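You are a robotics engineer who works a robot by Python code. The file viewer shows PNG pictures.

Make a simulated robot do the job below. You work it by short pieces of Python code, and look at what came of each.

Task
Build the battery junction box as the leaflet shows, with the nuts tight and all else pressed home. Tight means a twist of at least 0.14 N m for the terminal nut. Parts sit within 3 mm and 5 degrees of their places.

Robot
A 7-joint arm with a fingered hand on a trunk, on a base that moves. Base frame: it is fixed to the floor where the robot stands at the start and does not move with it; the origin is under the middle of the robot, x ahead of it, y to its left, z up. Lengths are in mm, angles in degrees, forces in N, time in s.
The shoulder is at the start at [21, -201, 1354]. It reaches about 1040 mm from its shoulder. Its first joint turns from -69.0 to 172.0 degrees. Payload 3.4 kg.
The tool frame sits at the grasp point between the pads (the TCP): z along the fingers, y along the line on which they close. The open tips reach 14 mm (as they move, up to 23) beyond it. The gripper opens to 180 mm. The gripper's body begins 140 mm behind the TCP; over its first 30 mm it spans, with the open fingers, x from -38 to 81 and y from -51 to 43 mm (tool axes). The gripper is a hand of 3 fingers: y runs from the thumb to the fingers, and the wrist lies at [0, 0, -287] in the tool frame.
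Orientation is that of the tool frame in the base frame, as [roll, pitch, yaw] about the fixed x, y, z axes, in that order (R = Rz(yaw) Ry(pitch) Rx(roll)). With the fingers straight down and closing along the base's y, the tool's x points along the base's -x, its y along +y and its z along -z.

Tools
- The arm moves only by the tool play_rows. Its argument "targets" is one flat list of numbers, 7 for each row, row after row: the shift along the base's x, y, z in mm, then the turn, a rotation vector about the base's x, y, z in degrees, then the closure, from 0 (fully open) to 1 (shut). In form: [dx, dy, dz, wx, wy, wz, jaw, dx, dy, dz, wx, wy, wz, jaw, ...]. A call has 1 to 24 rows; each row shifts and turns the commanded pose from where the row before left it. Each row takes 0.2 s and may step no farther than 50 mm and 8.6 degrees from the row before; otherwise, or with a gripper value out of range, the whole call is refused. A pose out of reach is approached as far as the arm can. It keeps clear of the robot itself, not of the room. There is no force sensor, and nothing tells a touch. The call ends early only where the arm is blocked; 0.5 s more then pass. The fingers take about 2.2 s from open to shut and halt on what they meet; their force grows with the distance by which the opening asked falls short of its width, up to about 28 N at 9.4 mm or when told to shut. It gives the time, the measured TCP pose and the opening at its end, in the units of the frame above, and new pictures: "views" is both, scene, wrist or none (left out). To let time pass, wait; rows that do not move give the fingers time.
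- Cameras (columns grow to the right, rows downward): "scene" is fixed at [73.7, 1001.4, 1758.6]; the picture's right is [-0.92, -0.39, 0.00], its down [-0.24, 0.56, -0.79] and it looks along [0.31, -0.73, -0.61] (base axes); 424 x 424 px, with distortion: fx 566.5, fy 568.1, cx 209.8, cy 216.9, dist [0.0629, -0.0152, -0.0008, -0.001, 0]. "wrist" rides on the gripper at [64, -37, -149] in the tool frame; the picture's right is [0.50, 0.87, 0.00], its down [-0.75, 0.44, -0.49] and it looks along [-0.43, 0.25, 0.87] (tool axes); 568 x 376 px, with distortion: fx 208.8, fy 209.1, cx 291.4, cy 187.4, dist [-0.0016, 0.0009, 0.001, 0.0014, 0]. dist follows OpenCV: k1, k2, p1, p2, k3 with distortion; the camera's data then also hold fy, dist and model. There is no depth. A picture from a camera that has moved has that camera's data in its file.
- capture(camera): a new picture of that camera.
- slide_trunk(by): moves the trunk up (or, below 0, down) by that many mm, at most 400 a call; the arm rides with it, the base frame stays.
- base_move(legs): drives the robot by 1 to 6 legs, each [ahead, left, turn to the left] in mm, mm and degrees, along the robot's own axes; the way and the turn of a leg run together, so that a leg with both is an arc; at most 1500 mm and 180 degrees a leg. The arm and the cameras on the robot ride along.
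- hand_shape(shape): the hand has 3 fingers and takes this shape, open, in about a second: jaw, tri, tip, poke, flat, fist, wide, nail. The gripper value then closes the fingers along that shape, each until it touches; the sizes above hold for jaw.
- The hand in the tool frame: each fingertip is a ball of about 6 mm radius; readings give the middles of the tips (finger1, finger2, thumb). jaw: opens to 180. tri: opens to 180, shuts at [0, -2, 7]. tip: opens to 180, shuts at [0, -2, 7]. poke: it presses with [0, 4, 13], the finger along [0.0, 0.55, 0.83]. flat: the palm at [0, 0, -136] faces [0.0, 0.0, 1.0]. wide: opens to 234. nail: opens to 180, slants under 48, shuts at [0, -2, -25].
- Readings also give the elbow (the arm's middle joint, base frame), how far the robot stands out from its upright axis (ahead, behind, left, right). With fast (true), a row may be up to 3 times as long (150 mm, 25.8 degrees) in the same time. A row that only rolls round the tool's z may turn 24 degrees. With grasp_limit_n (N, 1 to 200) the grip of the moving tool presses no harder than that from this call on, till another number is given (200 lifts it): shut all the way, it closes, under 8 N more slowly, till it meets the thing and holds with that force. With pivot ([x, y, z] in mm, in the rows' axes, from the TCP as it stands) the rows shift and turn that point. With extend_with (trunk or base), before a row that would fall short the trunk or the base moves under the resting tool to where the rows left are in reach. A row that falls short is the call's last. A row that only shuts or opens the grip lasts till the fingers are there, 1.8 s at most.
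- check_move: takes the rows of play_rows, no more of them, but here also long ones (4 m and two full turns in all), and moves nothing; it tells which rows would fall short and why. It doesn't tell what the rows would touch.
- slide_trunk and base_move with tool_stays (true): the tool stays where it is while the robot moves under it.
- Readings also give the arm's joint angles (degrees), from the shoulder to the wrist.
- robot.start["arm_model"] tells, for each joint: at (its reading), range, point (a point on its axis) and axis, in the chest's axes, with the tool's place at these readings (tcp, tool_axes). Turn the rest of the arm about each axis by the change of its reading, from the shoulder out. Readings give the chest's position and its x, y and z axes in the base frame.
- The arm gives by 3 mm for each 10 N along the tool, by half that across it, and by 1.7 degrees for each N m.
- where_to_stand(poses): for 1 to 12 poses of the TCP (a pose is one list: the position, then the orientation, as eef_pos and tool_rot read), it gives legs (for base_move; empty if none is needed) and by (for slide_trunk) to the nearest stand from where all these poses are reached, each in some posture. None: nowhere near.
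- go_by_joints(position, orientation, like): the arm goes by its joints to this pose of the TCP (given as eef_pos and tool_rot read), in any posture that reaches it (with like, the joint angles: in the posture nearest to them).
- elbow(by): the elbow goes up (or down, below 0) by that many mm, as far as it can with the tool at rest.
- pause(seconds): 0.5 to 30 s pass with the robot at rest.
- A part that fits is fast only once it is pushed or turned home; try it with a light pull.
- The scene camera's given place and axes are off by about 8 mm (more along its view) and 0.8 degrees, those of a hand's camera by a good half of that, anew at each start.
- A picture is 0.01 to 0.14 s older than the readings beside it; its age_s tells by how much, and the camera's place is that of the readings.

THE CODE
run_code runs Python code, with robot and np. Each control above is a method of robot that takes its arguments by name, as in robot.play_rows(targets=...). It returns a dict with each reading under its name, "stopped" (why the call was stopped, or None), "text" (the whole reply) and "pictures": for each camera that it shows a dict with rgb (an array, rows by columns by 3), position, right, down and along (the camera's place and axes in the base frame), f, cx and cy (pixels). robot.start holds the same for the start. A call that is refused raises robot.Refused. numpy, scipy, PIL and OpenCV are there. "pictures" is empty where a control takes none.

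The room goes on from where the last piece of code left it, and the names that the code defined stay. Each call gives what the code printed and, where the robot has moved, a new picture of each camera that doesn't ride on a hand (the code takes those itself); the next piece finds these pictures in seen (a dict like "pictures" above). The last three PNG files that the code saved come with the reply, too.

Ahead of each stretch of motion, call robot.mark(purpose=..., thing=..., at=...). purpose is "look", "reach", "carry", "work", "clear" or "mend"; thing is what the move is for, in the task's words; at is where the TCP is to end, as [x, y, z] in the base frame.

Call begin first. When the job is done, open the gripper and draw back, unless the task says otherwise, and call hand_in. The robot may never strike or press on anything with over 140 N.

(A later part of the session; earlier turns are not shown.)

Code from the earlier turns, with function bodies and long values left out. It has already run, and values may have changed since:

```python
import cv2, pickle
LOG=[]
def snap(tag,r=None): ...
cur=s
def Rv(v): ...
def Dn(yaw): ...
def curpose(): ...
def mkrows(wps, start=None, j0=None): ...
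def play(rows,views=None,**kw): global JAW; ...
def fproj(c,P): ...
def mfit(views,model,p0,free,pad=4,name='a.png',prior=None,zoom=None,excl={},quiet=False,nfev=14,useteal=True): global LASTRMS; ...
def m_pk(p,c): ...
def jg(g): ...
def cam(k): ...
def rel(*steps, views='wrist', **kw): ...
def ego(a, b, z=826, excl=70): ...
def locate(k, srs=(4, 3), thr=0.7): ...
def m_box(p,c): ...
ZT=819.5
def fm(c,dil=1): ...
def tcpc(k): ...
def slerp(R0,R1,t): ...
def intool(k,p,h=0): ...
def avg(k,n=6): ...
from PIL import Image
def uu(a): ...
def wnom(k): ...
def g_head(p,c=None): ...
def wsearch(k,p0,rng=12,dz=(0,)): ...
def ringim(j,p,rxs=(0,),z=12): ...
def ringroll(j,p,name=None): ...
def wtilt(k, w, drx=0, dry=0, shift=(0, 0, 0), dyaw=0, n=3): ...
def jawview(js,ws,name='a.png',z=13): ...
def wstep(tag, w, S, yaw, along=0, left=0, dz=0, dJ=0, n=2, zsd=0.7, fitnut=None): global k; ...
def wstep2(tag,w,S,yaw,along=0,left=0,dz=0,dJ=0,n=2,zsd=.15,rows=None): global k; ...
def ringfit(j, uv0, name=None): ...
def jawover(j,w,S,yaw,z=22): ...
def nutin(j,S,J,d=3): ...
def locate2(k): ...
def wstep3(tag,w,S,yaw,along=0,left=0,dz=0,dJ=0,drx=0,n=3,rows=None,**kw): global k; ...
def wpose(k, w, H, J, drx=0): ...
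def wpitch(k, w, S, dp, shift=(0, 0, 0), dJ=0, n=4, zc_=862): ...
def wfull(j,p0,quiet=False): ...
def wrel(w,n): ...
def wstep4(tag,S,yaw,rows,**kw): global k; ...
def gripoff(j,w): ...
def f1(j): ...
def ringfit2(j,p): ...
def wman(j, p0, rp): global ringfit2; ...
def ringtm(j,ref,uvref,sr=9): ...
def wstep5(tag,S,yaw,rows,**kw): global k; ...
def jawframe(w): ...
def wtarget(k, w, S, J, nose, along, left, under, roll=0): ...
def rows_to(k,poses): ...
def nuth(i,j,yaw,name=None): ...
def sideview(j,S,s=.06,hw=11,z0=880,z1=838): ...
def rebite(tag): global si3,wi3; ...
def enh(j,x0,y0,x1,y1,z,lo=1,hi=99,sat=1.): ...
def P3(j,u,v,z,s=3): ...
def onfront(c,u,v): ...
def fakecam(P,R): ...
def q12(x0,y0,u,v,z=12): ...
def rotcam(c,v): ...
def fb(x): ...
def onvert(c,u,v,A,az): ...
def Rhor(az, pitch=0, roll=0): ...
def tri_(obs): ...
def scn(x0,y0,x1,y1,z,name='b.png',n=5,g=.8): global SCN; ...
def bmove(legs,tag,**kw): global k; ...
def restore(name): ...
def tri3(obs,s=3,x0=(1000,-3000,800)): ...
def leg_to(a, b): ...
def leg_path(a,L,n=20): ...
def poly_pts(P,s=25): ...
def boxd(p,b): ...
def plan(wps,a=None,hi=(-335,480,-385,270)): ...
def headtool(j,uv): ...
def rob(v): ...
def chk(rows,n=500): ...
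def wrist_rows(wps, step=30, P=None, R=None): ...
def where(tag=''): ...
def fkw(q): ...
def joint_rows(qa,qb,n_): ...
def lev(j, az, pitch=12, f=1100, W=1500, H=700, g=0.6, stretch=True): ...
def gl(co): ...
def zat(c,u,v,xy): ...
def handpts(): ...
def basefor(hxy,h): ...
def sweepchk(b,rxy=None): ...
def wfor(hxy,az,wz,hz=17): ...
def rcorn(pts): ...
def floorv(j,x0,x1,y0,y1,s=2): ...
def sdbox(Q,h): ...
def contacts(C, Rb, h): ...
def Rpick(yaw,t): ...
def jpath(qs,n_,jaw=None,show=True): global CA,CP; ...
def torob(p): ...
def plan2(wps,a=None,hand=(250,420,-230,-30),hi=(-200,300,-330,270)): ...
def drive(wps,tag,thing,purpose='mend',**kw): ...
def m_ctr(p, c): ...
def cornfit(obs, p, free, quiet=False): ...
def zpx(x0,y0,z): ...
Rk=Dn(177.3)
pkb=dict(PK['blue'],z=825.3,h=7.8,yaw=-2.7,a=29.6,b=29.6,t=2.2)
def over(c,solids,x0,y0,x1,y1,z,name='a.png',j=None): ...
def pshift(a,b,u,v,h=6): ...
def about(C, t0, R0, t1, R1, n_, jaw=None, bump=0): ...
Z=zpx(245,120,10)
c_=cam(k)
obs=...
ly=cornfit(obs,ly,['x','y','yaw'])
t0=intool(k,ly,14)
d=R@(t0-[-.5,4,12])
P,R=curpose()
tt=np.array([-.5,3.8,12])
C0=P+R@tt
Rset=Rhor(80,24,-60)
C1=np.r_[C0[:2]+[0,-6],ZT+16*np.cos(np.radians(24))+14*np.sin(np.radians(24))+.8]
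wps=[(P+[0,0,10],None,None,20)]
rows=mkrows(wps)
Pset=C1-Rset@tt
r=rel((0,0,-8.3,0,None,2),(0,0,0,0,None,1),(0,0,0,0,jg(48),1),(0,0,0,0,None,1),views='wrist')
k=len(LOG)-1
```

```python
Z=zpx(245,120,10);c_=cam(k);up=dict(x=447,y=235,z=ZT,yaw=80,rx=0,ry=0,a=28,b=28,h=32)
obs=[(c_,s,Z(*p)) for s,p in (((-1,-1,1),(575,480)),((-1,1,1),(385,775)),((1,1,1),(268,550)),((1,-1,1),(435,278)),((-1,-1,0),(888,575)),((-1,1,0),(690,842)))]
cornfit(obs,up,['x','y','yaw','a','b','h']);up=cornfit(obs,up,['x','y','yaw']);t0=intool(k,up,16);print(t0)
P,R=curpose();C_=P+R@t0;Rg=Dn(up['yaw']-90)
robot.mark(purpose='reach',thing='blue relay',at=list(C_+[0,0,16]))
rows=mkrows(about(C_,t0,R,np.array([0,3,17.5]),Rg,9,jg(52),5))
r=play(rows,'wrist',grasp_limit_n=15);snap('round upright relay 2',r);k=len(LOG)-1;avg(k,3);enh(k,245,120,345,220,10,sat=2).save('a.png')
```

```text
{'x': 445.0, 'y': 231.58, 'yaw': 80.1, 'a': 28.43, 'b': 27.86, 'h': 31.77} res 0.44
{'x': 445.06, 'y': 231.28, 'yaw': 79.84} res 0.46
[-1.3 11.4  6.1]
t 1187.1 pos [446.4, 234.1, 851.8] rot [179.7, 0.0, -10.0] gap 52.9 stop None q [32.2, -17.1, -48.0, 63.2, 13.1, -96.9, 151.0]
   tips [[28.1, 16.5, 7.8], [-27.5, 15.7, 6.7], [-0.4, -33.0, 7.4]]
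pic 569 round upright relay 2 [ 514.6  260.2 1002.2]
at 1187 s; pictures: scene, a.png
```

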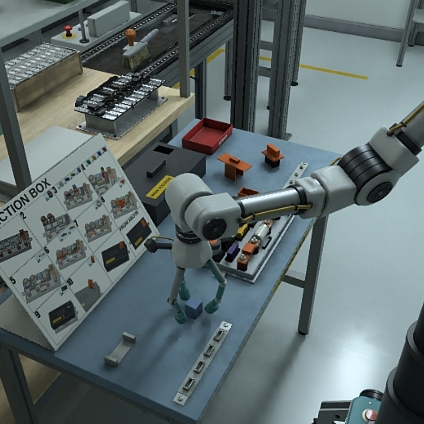

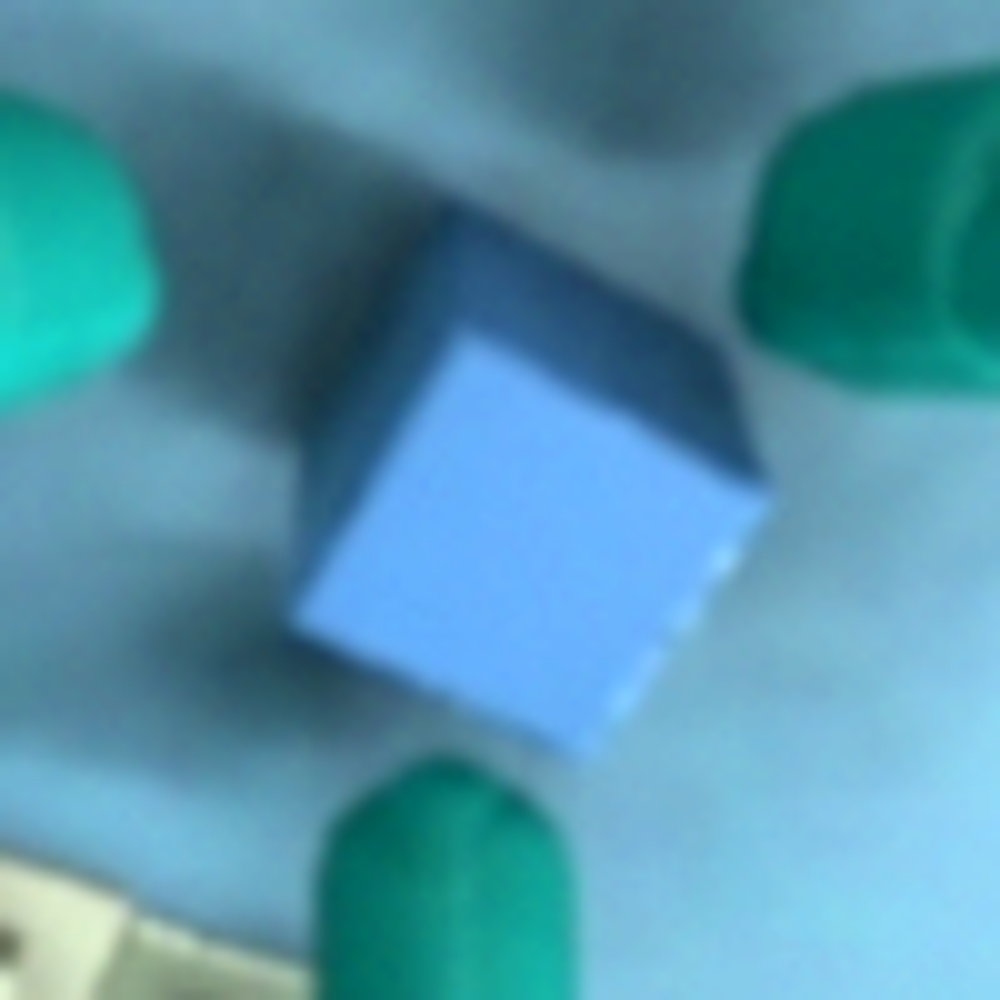

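```python
Z=zpx(245,120,10);c_=cam(k)
obs=[(c_,s,Z(*p)) for s,p in (((1,-1,1),(465,325)),((-1,-1,1),(778,492)),((-1,1,1),(592,762)),((1,1,1),(288,625)),((1,-1,0),(455,192)),((-1,-1,0),(725,345)))]
up=cornfit(obs,up,['x','y','yaw']);t0=intool(k,up,32);print(t0,tcpc(k)[0])
P,R=curpose();d=R@(t0-[-.5,3,.3]);print(d)
r=rel((*d,0,jg(45),1),views=None)
r=rel((0,0,0,0,jg(20),1),(0,0,0,0,None,1),views='wrist',grasp_limit_n=8);snap('upright relay gripped 2',r);k=len(LOG)-1;avg(k,3);kg=k;ZG=(cur['eef_pos'][2]+tcpc(k)[0][2])/2-ZT;print('ZG',ZG)
if 27<cur['finger_gap']<32:
    P,R=curpose();Pk=np.array([484.5,-61.7,0])-Rk@[-1.2,2.3,0]
    robot.mark(purpose='carry',thing='blue relay',at=list(Pk+[0,0,857]))
    rows=mkrows([(P+[0,0,20],None,None,12),(P+[0,-30,68],Dn(20),None,30),((455,90,935),Dn(90),None,30),((470,-20,935),Dn(150),None,30),(Pk+[0,-5,925],Dn(174),None,30),(Pk+[0,0,880],Rk,None,20)])
    if chk(rows,100):
        r=play(rows,'wrist');snap('relay over pocket 2',r);k=len(LOG)-1;avg(k,4);locate(k);enh(k,255,105,335,205,11).save('a.png');print(tcpc(k)[0],Pk)
```

```text
{'x': 443.68, 'y': 227.17, 'yaw': 80.72} res 0.51
[-0.3  7.2  1.4] [445.2 234.2 852.8]
[-0.5 -4.2 -1.1]
t 1187.8 pos [445.9, 230.0, 851.2] rot [179.8, 0.0, -10.0] gap 40.7 stop None q [31.9, -16.6, -47.7, 63.9, 13.0, -97.1, 150.7]
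   tips [[19.6, 10.6, 6.5], [-20.0, 11.7, 6.4], [-0.1, -25.3, 5.5]]
t 1188.9 pos [445.5, 230.0, 851.0] rot [179.8, 0.0, -10.0] gap 31.7 stop None q [31.8, -16.5, -47.8, 63.9, 13.0, -97.1, 150.7]
   tips [[18.3, 9.1, 7.5], [-18.5, 8.6, 6.7], [-0.5, -17.2, 5.9]]
pic 570 upright relay gripped 2 [515.4 255.4 999.8]
ZG 31.18715615958456
29 every row is in reach
fingertips at the last pose, as now bent (base frame): [[462.0, -22.0, 925.0],
t 1194.3 pos [476.3, -36.5, 932.6] rot [-180.0, -0.6, 157.9] gap 30.9 stop None q [48.0, 30.5, -65.4, 100.6, 55.5, -96.2, -7.1]
   tips [[17.9, 7.6, 6.4], [-17.6, 7.4, 6.6], [0.4, -16.2, 5.1]]
t 1196.0 pos [483.9, -64.4, 878.6] rot [-179.9, -0.3, 177.1] gap 31.0 stop None q [47.3, 32.1, -69.8, 94.8, 54.5, -88.2, -29.8]
   tips [[17.8, 9.5, 5.7], [-18.2, 8.9, 5.8], [0.4, -16.2, 5.1]]
pic 571 relay over pocket 2 [ 419.   -97.9 1029.2]
locate 571 [-0.14, -0.21, -0.14, 0.04, -0.04, 0.06] lf0:0.3 lf1:0.1 pc0:0.3 pc1:0.8 pc2:2.2 pc9:1.5 stud1:3.2 stud2:3.2 cornerLN:0.3
[483.6 -64.9 879.2] [483.2 -63.9  -0. ]
at 1196 s; pictures: scene, a.png
```

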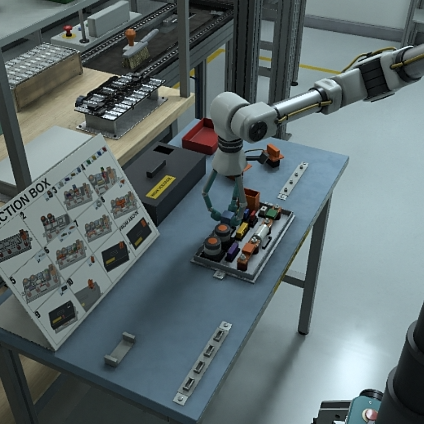

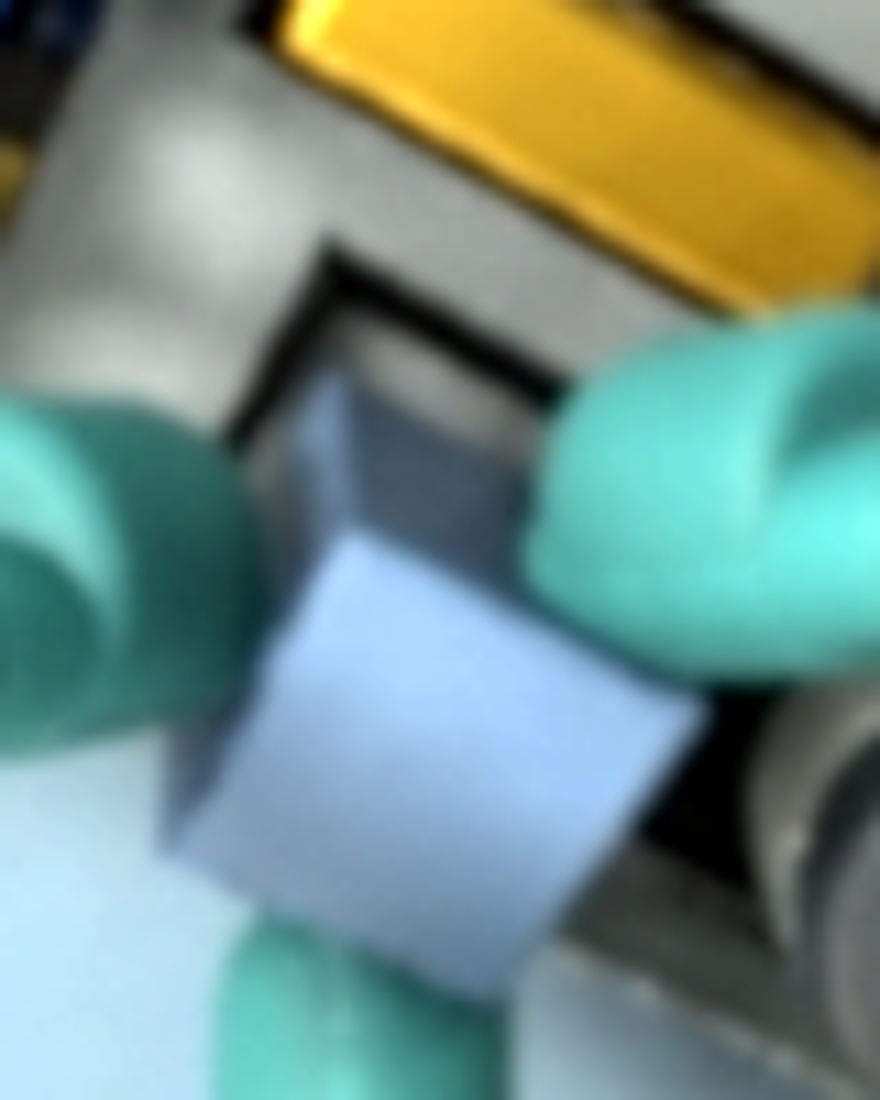

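```python
Z=zpx(255,105,11);c_=fm(cam(k));P,R=tcpc(k);O_=P+R@[-1,3,31.5];rh=dict(x=O_[0],y=O_[1],z=O_[2],yaw=177.6,rx=0,ry=0,a=28,b=28,h=32)
obs=[(c_,s,Z(*p)) for s,p in (((1,1,1),(352,525)),((1,-1,1),(718,708)),((-1,-1,1),(500,1010)),((-1,1,1),(160,855)),((1,1,0),(338,368)))]
rh1=cornfit(obs,rh,['x','y','yaw','rx','ry']);print(intool(k,rh1))
ex=cv2.convexHull(fproj(c_,m_box(dict(rh1,a=31,b=31),c_)[0]['V']).astype('f4'))[:,0]
pkb2=mfit([c_],m_pk,pkb,['x','y'],pad=3,name=None,useteal=False,excl={0:[ex,[(300,165),(300,130),(340,130),(340,200),(290,200)]]})
over(c_,[(m_box(rh1,c_),(255,255,0)),(m_pk(pkb2,c_),(255,0,0))],255,105,335,205,11);
```

```text
{'x': 485.0, 'y': -62.11, 'yaw': 177.41, 'rx': 3.23, 'ry': -0.38} res 0.95
[-1.4  2.9 31.5]
x=484.81(0.10) y=-62.00(0.11) rms 5.99
at 1196 s; pictures: a.png
```

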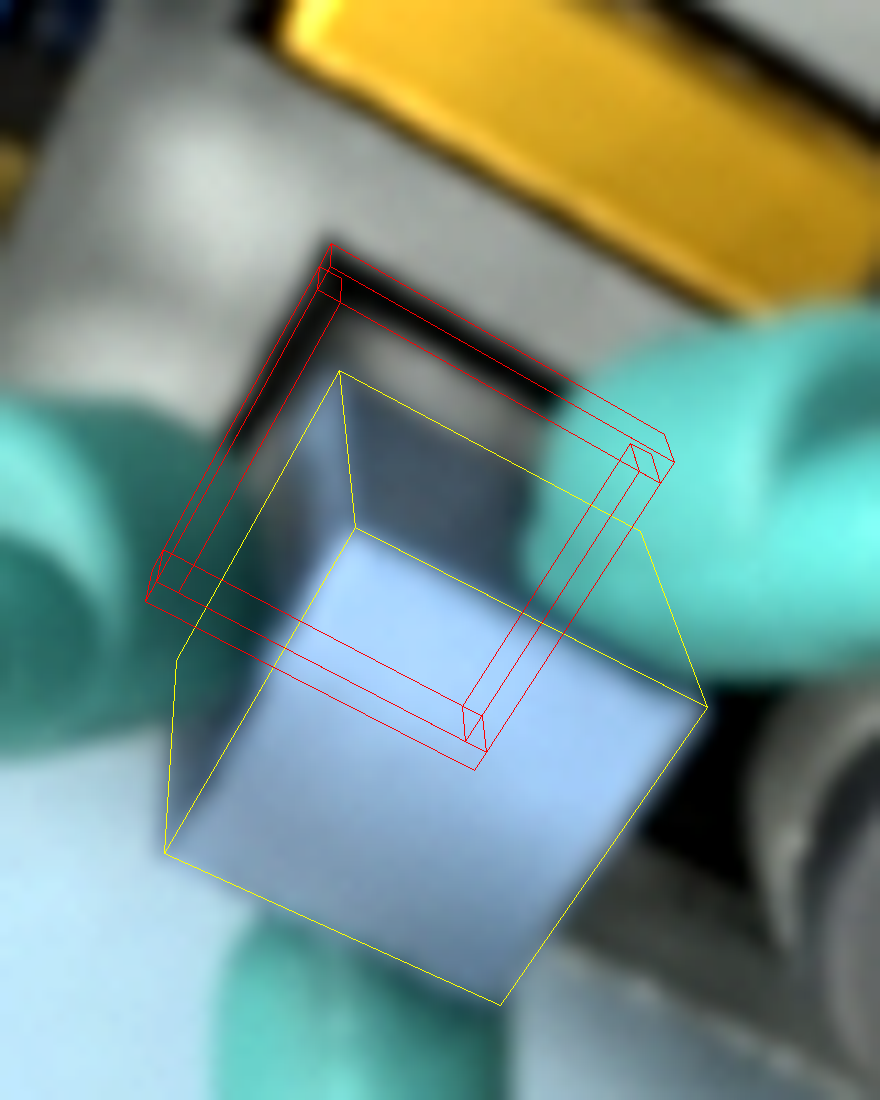

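```python
w=np.r_[uu(177.4)*-3.3,0];B=np.array([rh1['x'],rh1['y'],rh1['z']]);d=(B+[-.1,.1,-12]+Rv(w)@(P-B))-P;print(d)
tB=intool(k,rh1)
r=rel((*d,w,None,2),(0,0,0,0,None,1),views='wrist');snap('relay at rim 2',r);k=len(LOG)-1;avg(k,4);locate(k);P,R=tcpc(k);O_=P+R@tB;print(O_)
c_=fm(cam(k));rh2=dict(rh1,x=O_[0],y=O_[1],z=O_[2],rx=0)
ex=cv2.convexHull(fproj(c_,m_box(dict(rh2,a=29,b=29),c_)[0]['V']).astype('f4'))[:,0]
T=Image.new('RGB',(1920,1080));T.paste(enh(548,255,115,335,205,12),(0,0));T.paste(over(c_,[(m_box(rh2,c_),(255,255,0)),(m_pk(pkb2,c_),(255,0,0))],255,115,335,205,12,name=None),(960,0));T.save('a.png')
```

```text
[ -0.2  -1.7 -12.2]
t 1197.1 pos [484.3, -65.7, 867.8] rot [176.9, -0.2, 177.1] gap 31.0 stop None q [46.6, 33.6, -69.9, 94.3, 56.0, -83.9, -31.4]
   tips [[17.8, 9.5, 5.7], [-18.2, 8.9, 5.8], [-0.1, -14.7, 4.5]]
pic 572 relay at rim 2 [ 418.2 -107.5 1014.4]
locate 572 [-0.25, 0.48, -0.27, -0.04, 0.1, 0.02] lf0:0.3 lf1:0.1 pc0:1.1 pc1:1.2 pc2:1.9 pc9:0.4 stud1:1.2 stud2:3.3 cornerLN:0.2
[485.6 -61.1 836.1]
at 1197 s; pictures: scene, a.png
```

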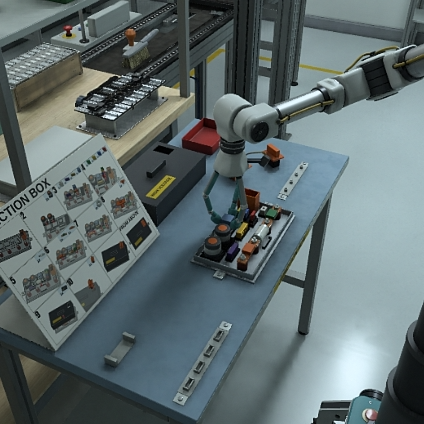

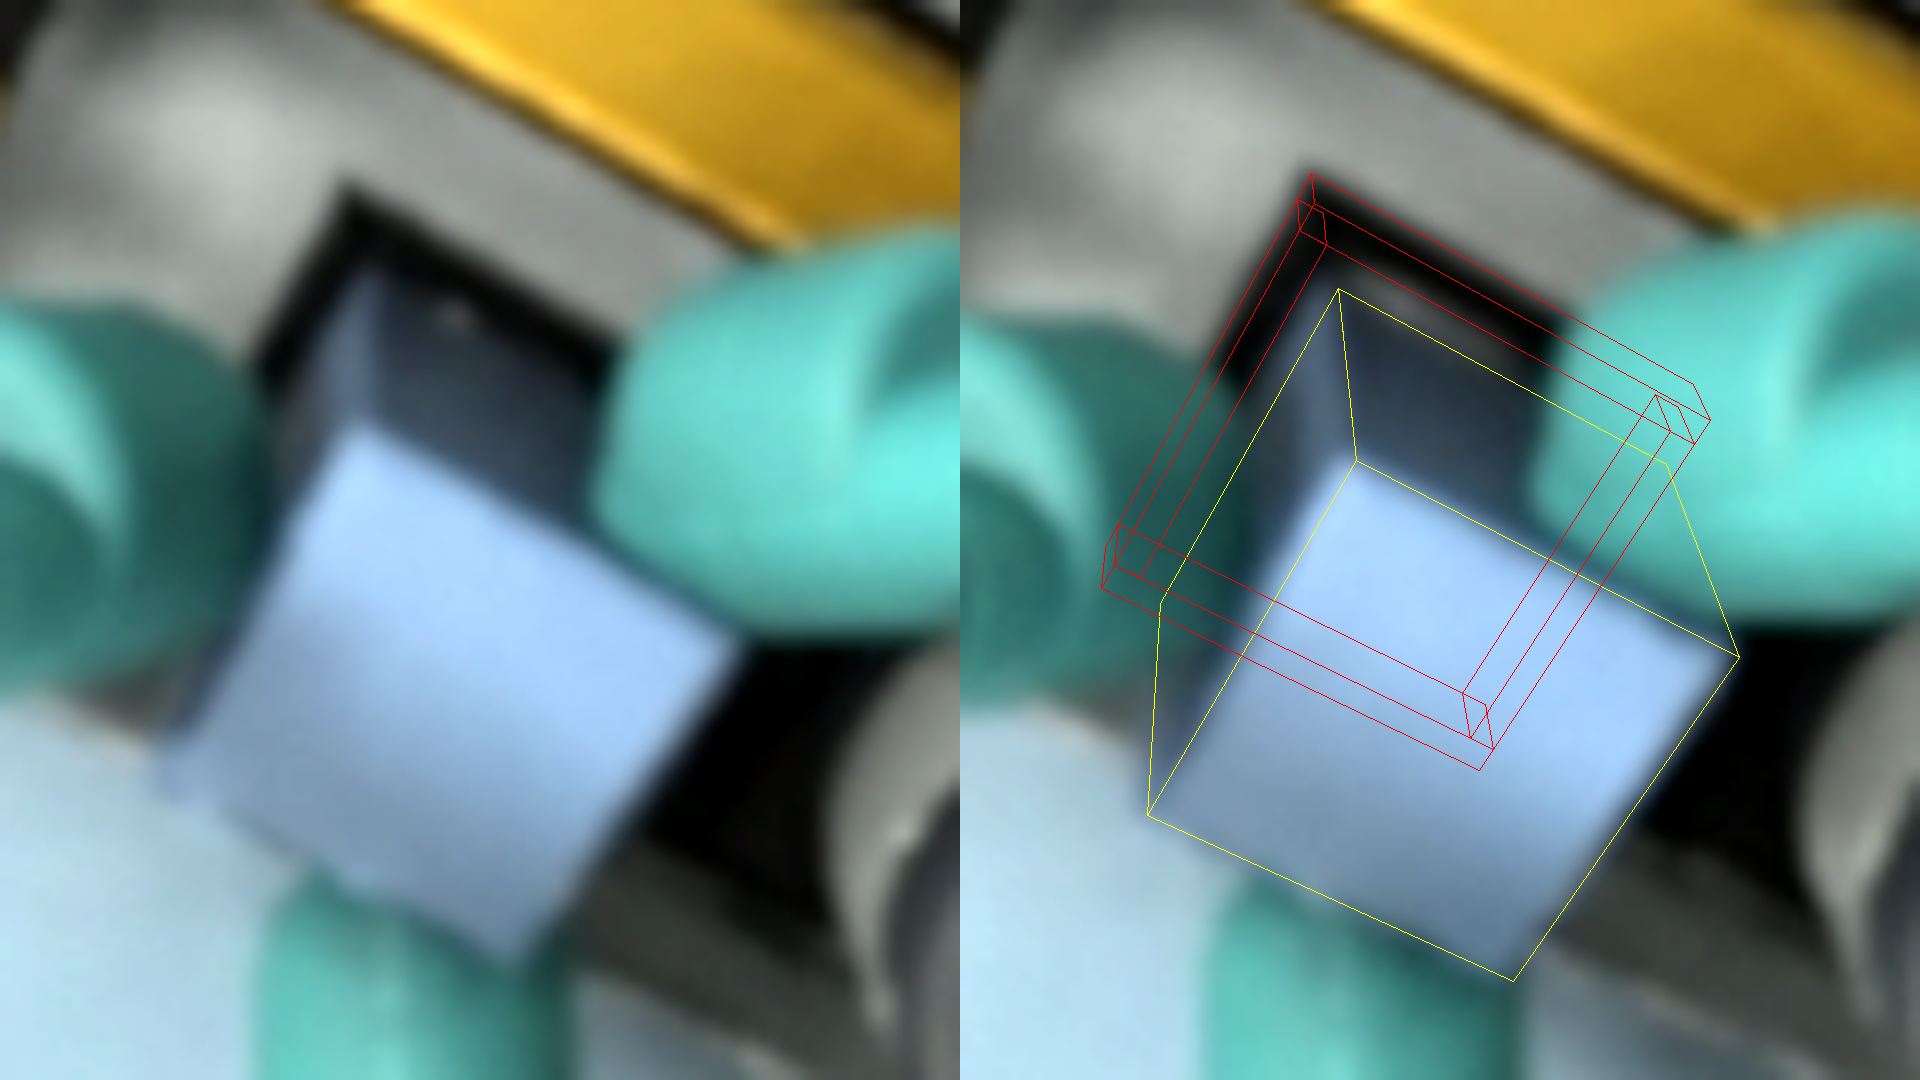

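```python
k0=k
r=rel((-.5,.4,-3,0,None,1),(0,0,-4,0,None,1),views='wrist');snap('relay entering 2',r);k=len(LOG)-1;avg(k,4);ego(k0,k)
print('relay top corner',pshift(k0,k,288,153,4),'right corner',pshift(k0,k,318,170,4),'pocket corner',pshift(k0,k,284,130,4))
T=Image.new('RGB',(1920,1080));T.paste(enh(k0,255,115,335,205,12),(0,0));T.paste(enh(k,255,115,335,205,12),(960,0));T.save('a.png')
```

```text
t 1198.0 pos [483.7, -65.4, 862.0] rot [176.9, -0.1, 177.1] gap 30.9 stop None q [46.3, 33.4, -70.1, 93.7, 55.7, -83.3, -31.6]
   tips [[17.8, 9.5, 5.7], [-18.2, 8.9, 5.8], [-0.1, -14.7, 4.5]]
pic 573 relay entering 2 [ 416.4 -107.5 1009.5]
ego 572->573 TCP shift [-0.68, 0.2, -6.24] turn [-0.08, -0.24, -0.02] n 137 med 0.18
relay top corner [0.7 1.2] right corner [0.4 0.5] pocket corner [-0.2  1.9]
at 1198 s; pictures: scene, a.png
```

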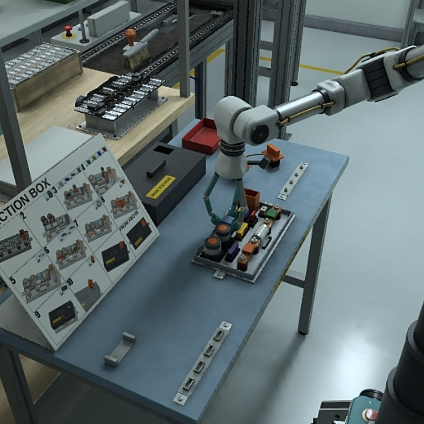

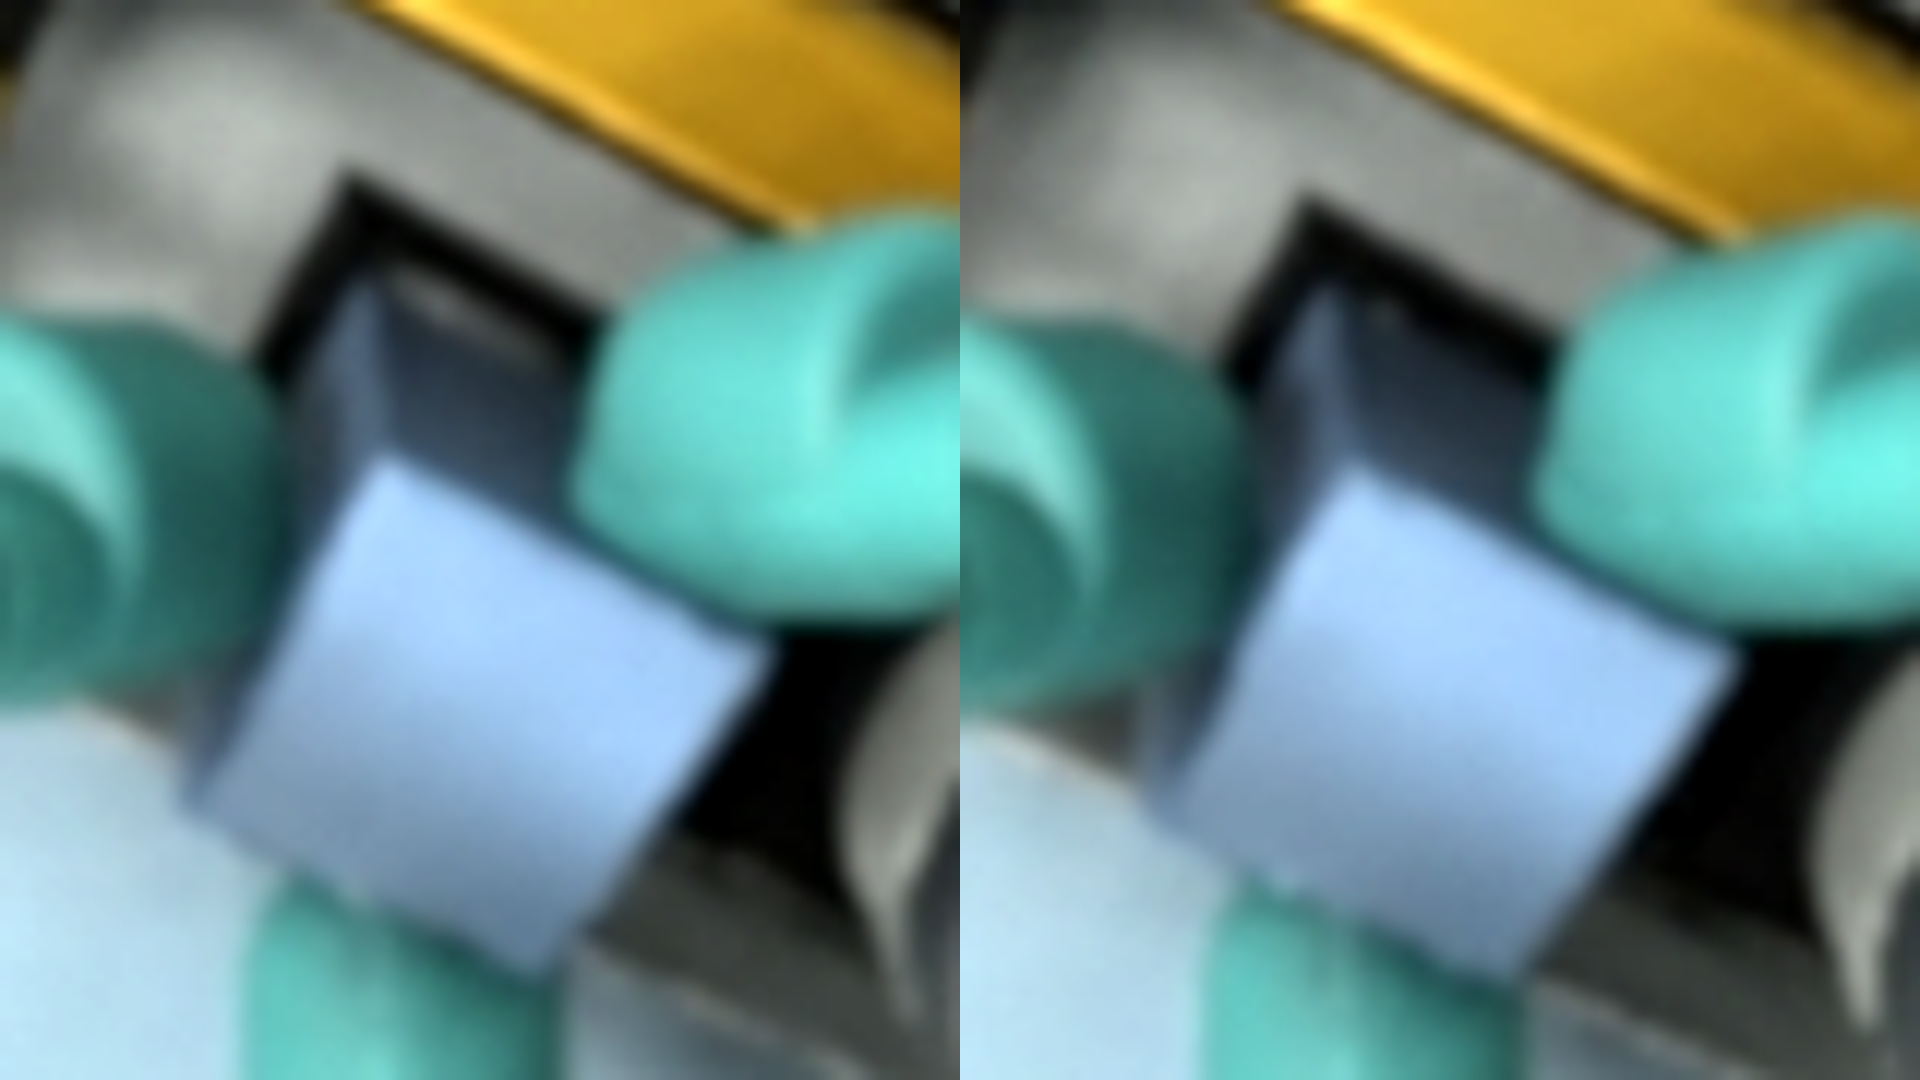

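```python
k0=k
r=rel((0,.5,1.5,0,None,1),(0,1,0,0,None,1),(0,0,-2.5,0,None,1),views='wrist');snap('relay entering 3',r);k=len(LOG)-1;avg(k,4);ego(k0,k)
print('relay top corner',pshift(k0,k,288,154,4),'right corner',pshift(k0,k,318,170,4),'pocket corner',pshift(k0,k,284,131,4))
T=Image.new('RGB',(1920,1080));T.paste(enh(k0,255,115,335,205,12),(0,0));T.paste(enh(k,255,115,335,205,12),(960,0));T.save('a.png')
```

```text
t 1199.3 pos [483.1, -63.5, 862.1] rot [177.1, -0.2, 177.0] gap 30.0 stop None q [46.3, 33.1, -70.2, 93.6, 55.5, -83.4, -31.4]
   tips [[17.8, 9.5, 5.7], [-18.2, 8.9, 5.8], [-0.3, -15.6, 4.6]]
pic 574 relay entering 3 [ 417.5 -105.1 1009.5]
ego 573->574 TCP shift [-0.09, 2.45, -0.58] turn [-0.13, 0.05, -0.0] n 141 med 0.18
relay top corner [-0.2 -0.2] right corner [-0.1 -0.4] pocket corner [-2.1 -0.6]
at 1199 s; pictures: scene, a.png
```

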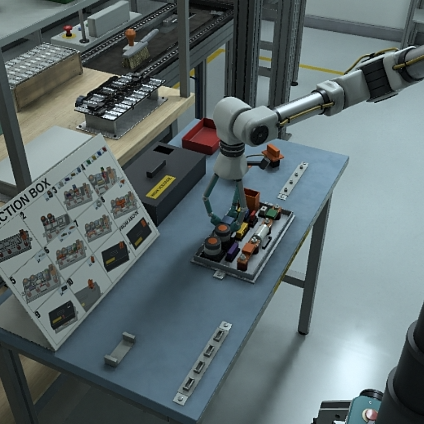

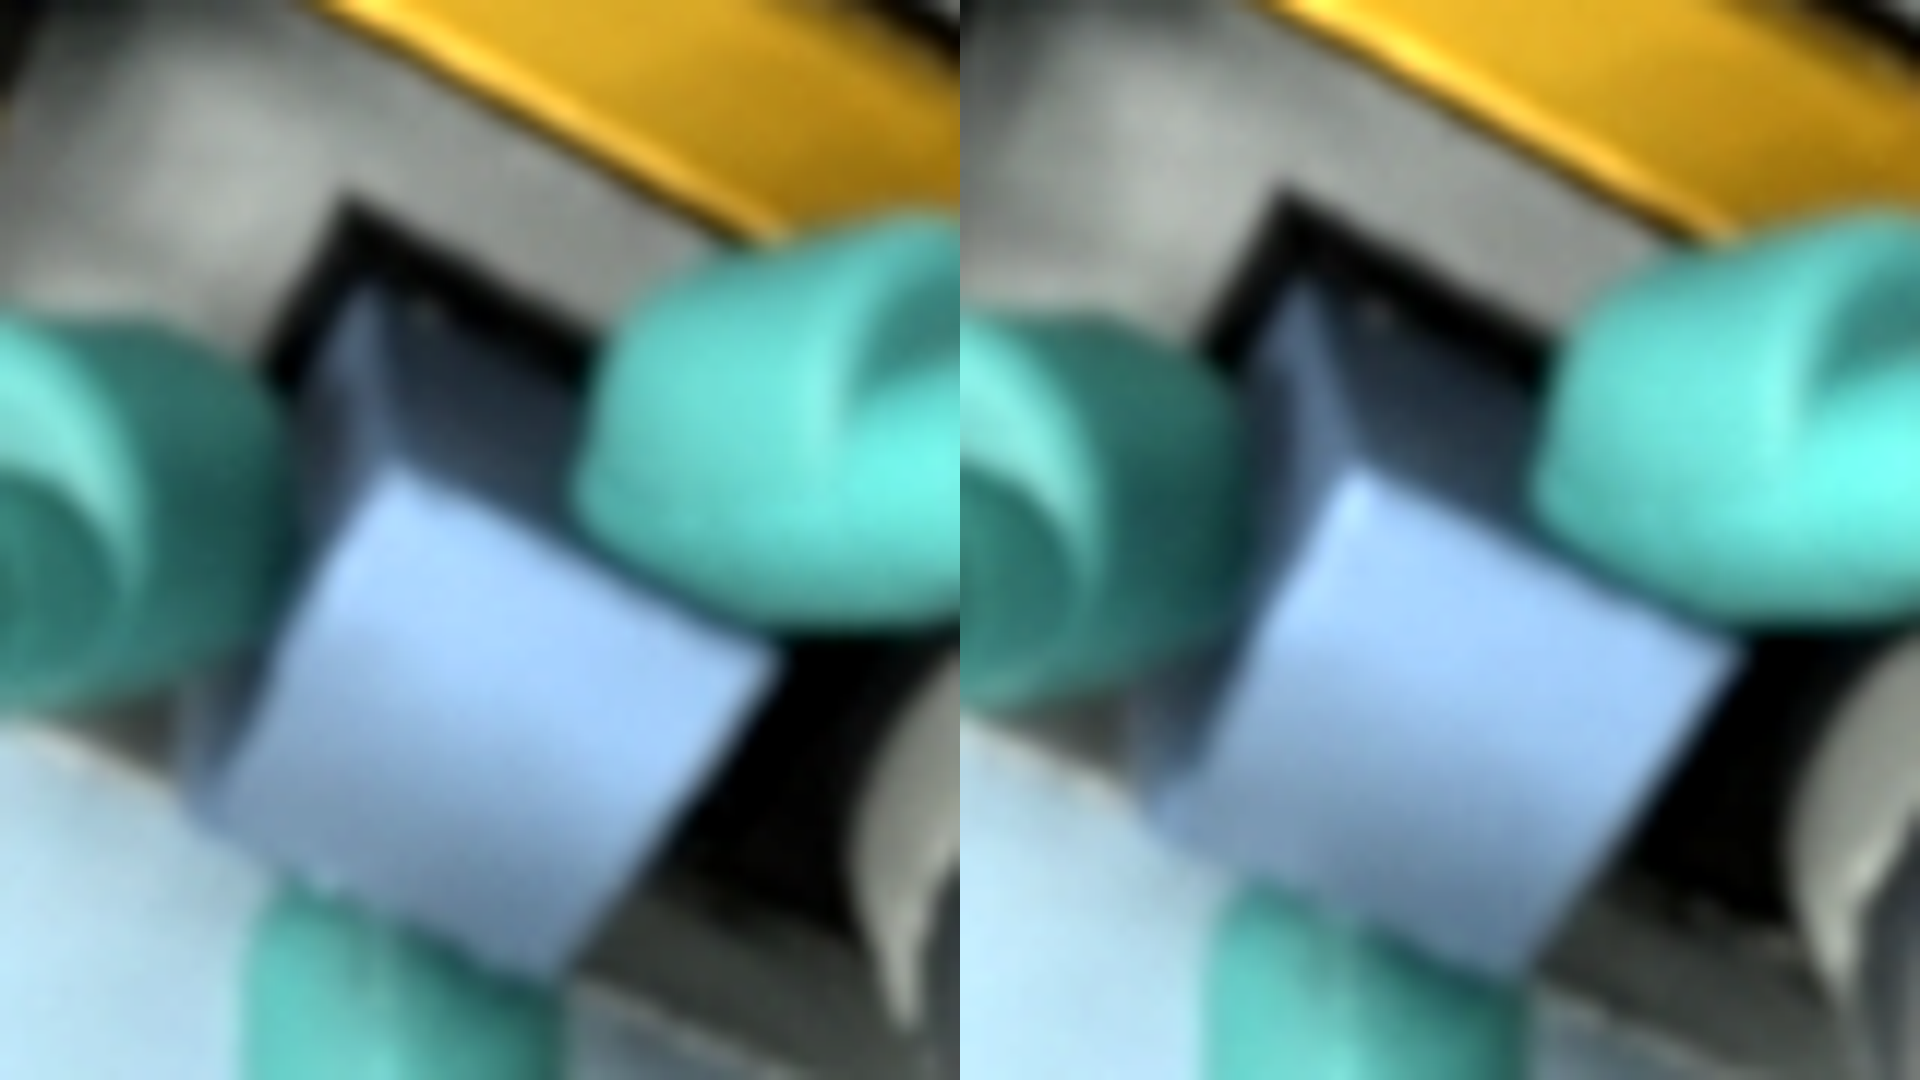

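```python
k0=k
r=rel((0,-.7,6,0,None,1),(0,0,0,0,None,1),views='wrist');snap('relay at rim 3',r);k=len(LOG)-1;avg(k,5);ego(572,k);locate(k)
T=Image.new('RGB',(1920,1080));T.paste(enh(548,255,115,335,205,12),(0,0));T.paste(enh(k,255,115,335,205,12),(960,0));T.save('a.png')
T=Image.new('RGB',(1800,1200))
for n_,j in enumerate((548,549,553,572,573,k)): T.paste(enh(j,270,122,300,152,20,sat=1.5),((n_%3)*600,(n_//3)*600))
T.save('b.png')
```

```text
t 1200.1 pos [483.8, -63.6, 864.6] rot [177.0, -0.3, 177.2] gap 29.9 stop None q [46.4, 33.3, -70.0, 94.2, 55.7, -83.8, -31.3]
   tips [[17.8, 9.5, 5.7], [-17.4, 9.4, 6.0], [0.2, -15.4, 5.1]]
pic 575 relay at rim 3 [ 417.2 -105.3 1012.8]
ego 572->575 TCP shift [-1.45, 2.79, -2.62] turn [-0.02, -0.1, 0.03] n 137 med 0.17
locate 575 [-0.27, -0.19, 0.38, -0.01, 0.02, 0.02] lf0:0.3 lf1:0.1 pc0:0.7 pc1:1.2 pc2:1.8 pc9:0.7 stud1:1.4 stud2:3.3 cornerLN:0.3
at 1200 s; pictures: scene, a.png, b.png
```

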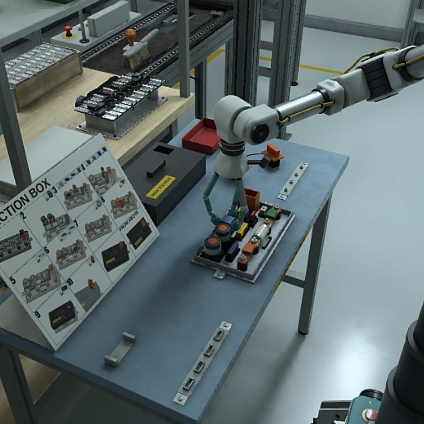

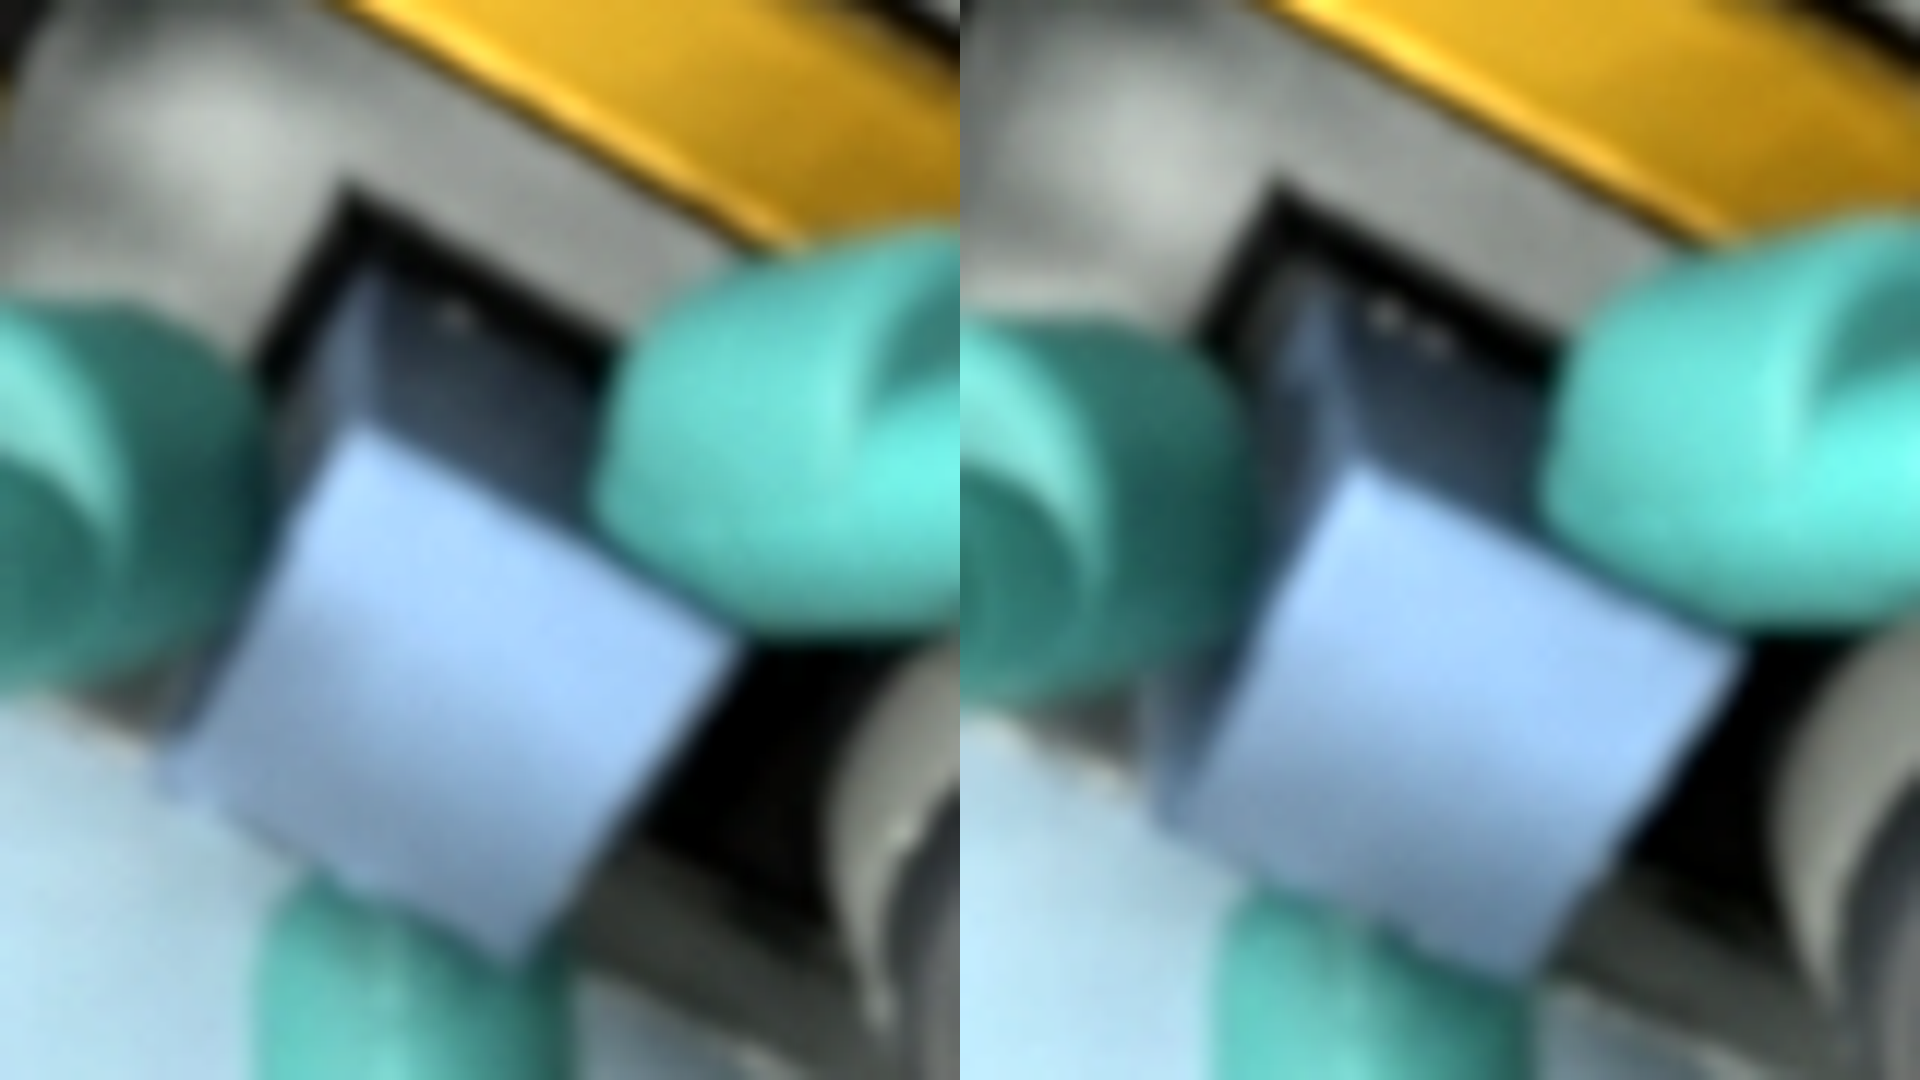

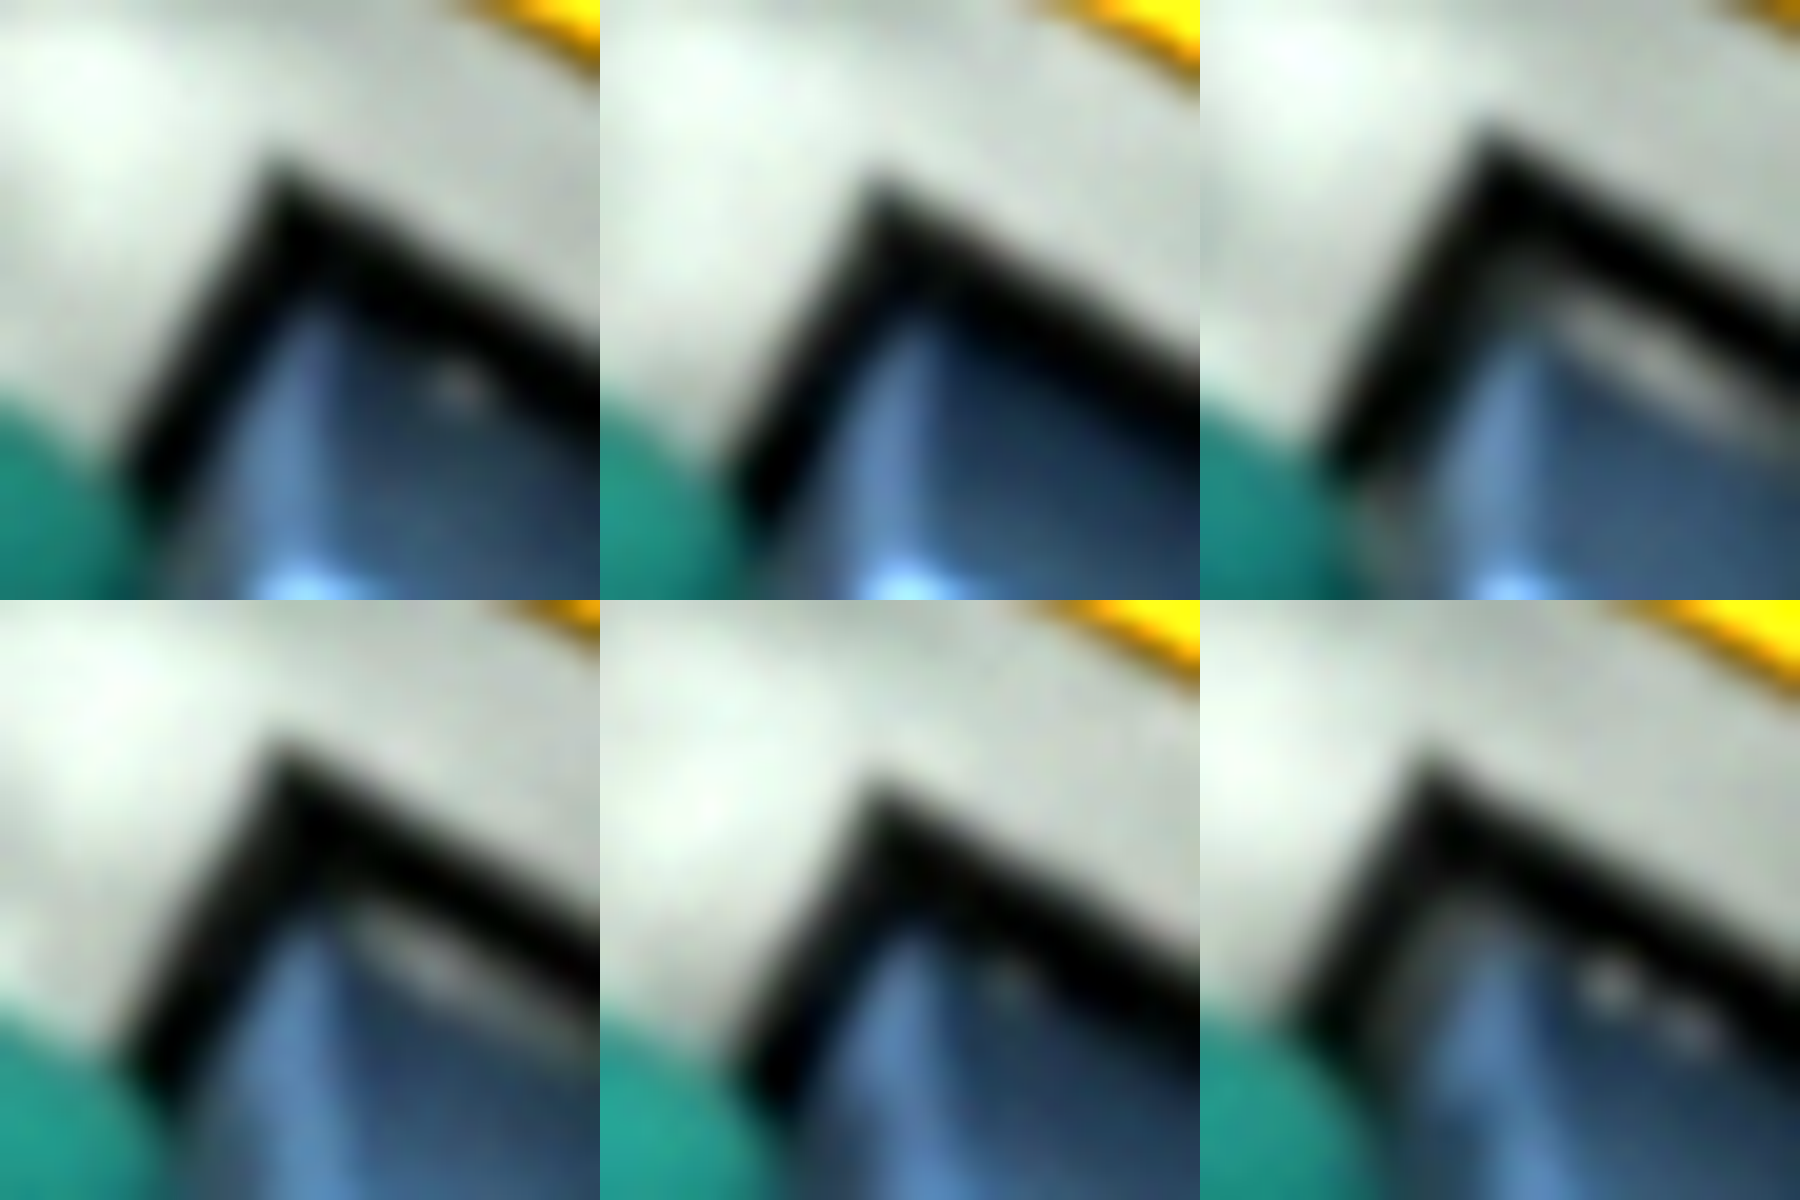

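```python
k0=k
r=rel((0,-1.1,1.5,0,None,1),(0,0,-1,0,None,1),views='wrist');snap('relay at rim 4',r);k=len(LOG)-1;avg(k,5);ego(k0,k)
T=Image.new('RGB',(1800,1200))
for n_,j in enumerate((548,549,553,572,k0,k)): T.paste(enh(j,270,122,300,152,20,sat=1.5),((n_%3)*600,(n_//3)*600))
T.save('b.png')
```

```text
t 1201.1 pos [484.5, -65.7, 865.5] rot [177.1, -0.1, 177.1] gap 31.1 stop None q [46.4, 33.5, -69.9, 94.1, 55.9, -83.8, -31.5]
   tips [[17.8, 9.5, 5.7], [-17.4, 9.4, 6.0], [0.2, -15.4, 5.1]]
pic 576 relay at rim 4 [ 419.  -108.2 1013.6]
ego 575->576 TCP shift [0.73, -2.59, 0.69] turn [0.0, -0.24, -0.05] n 140 med 0.16
at 1201 s; pictures: scene, b.png
```

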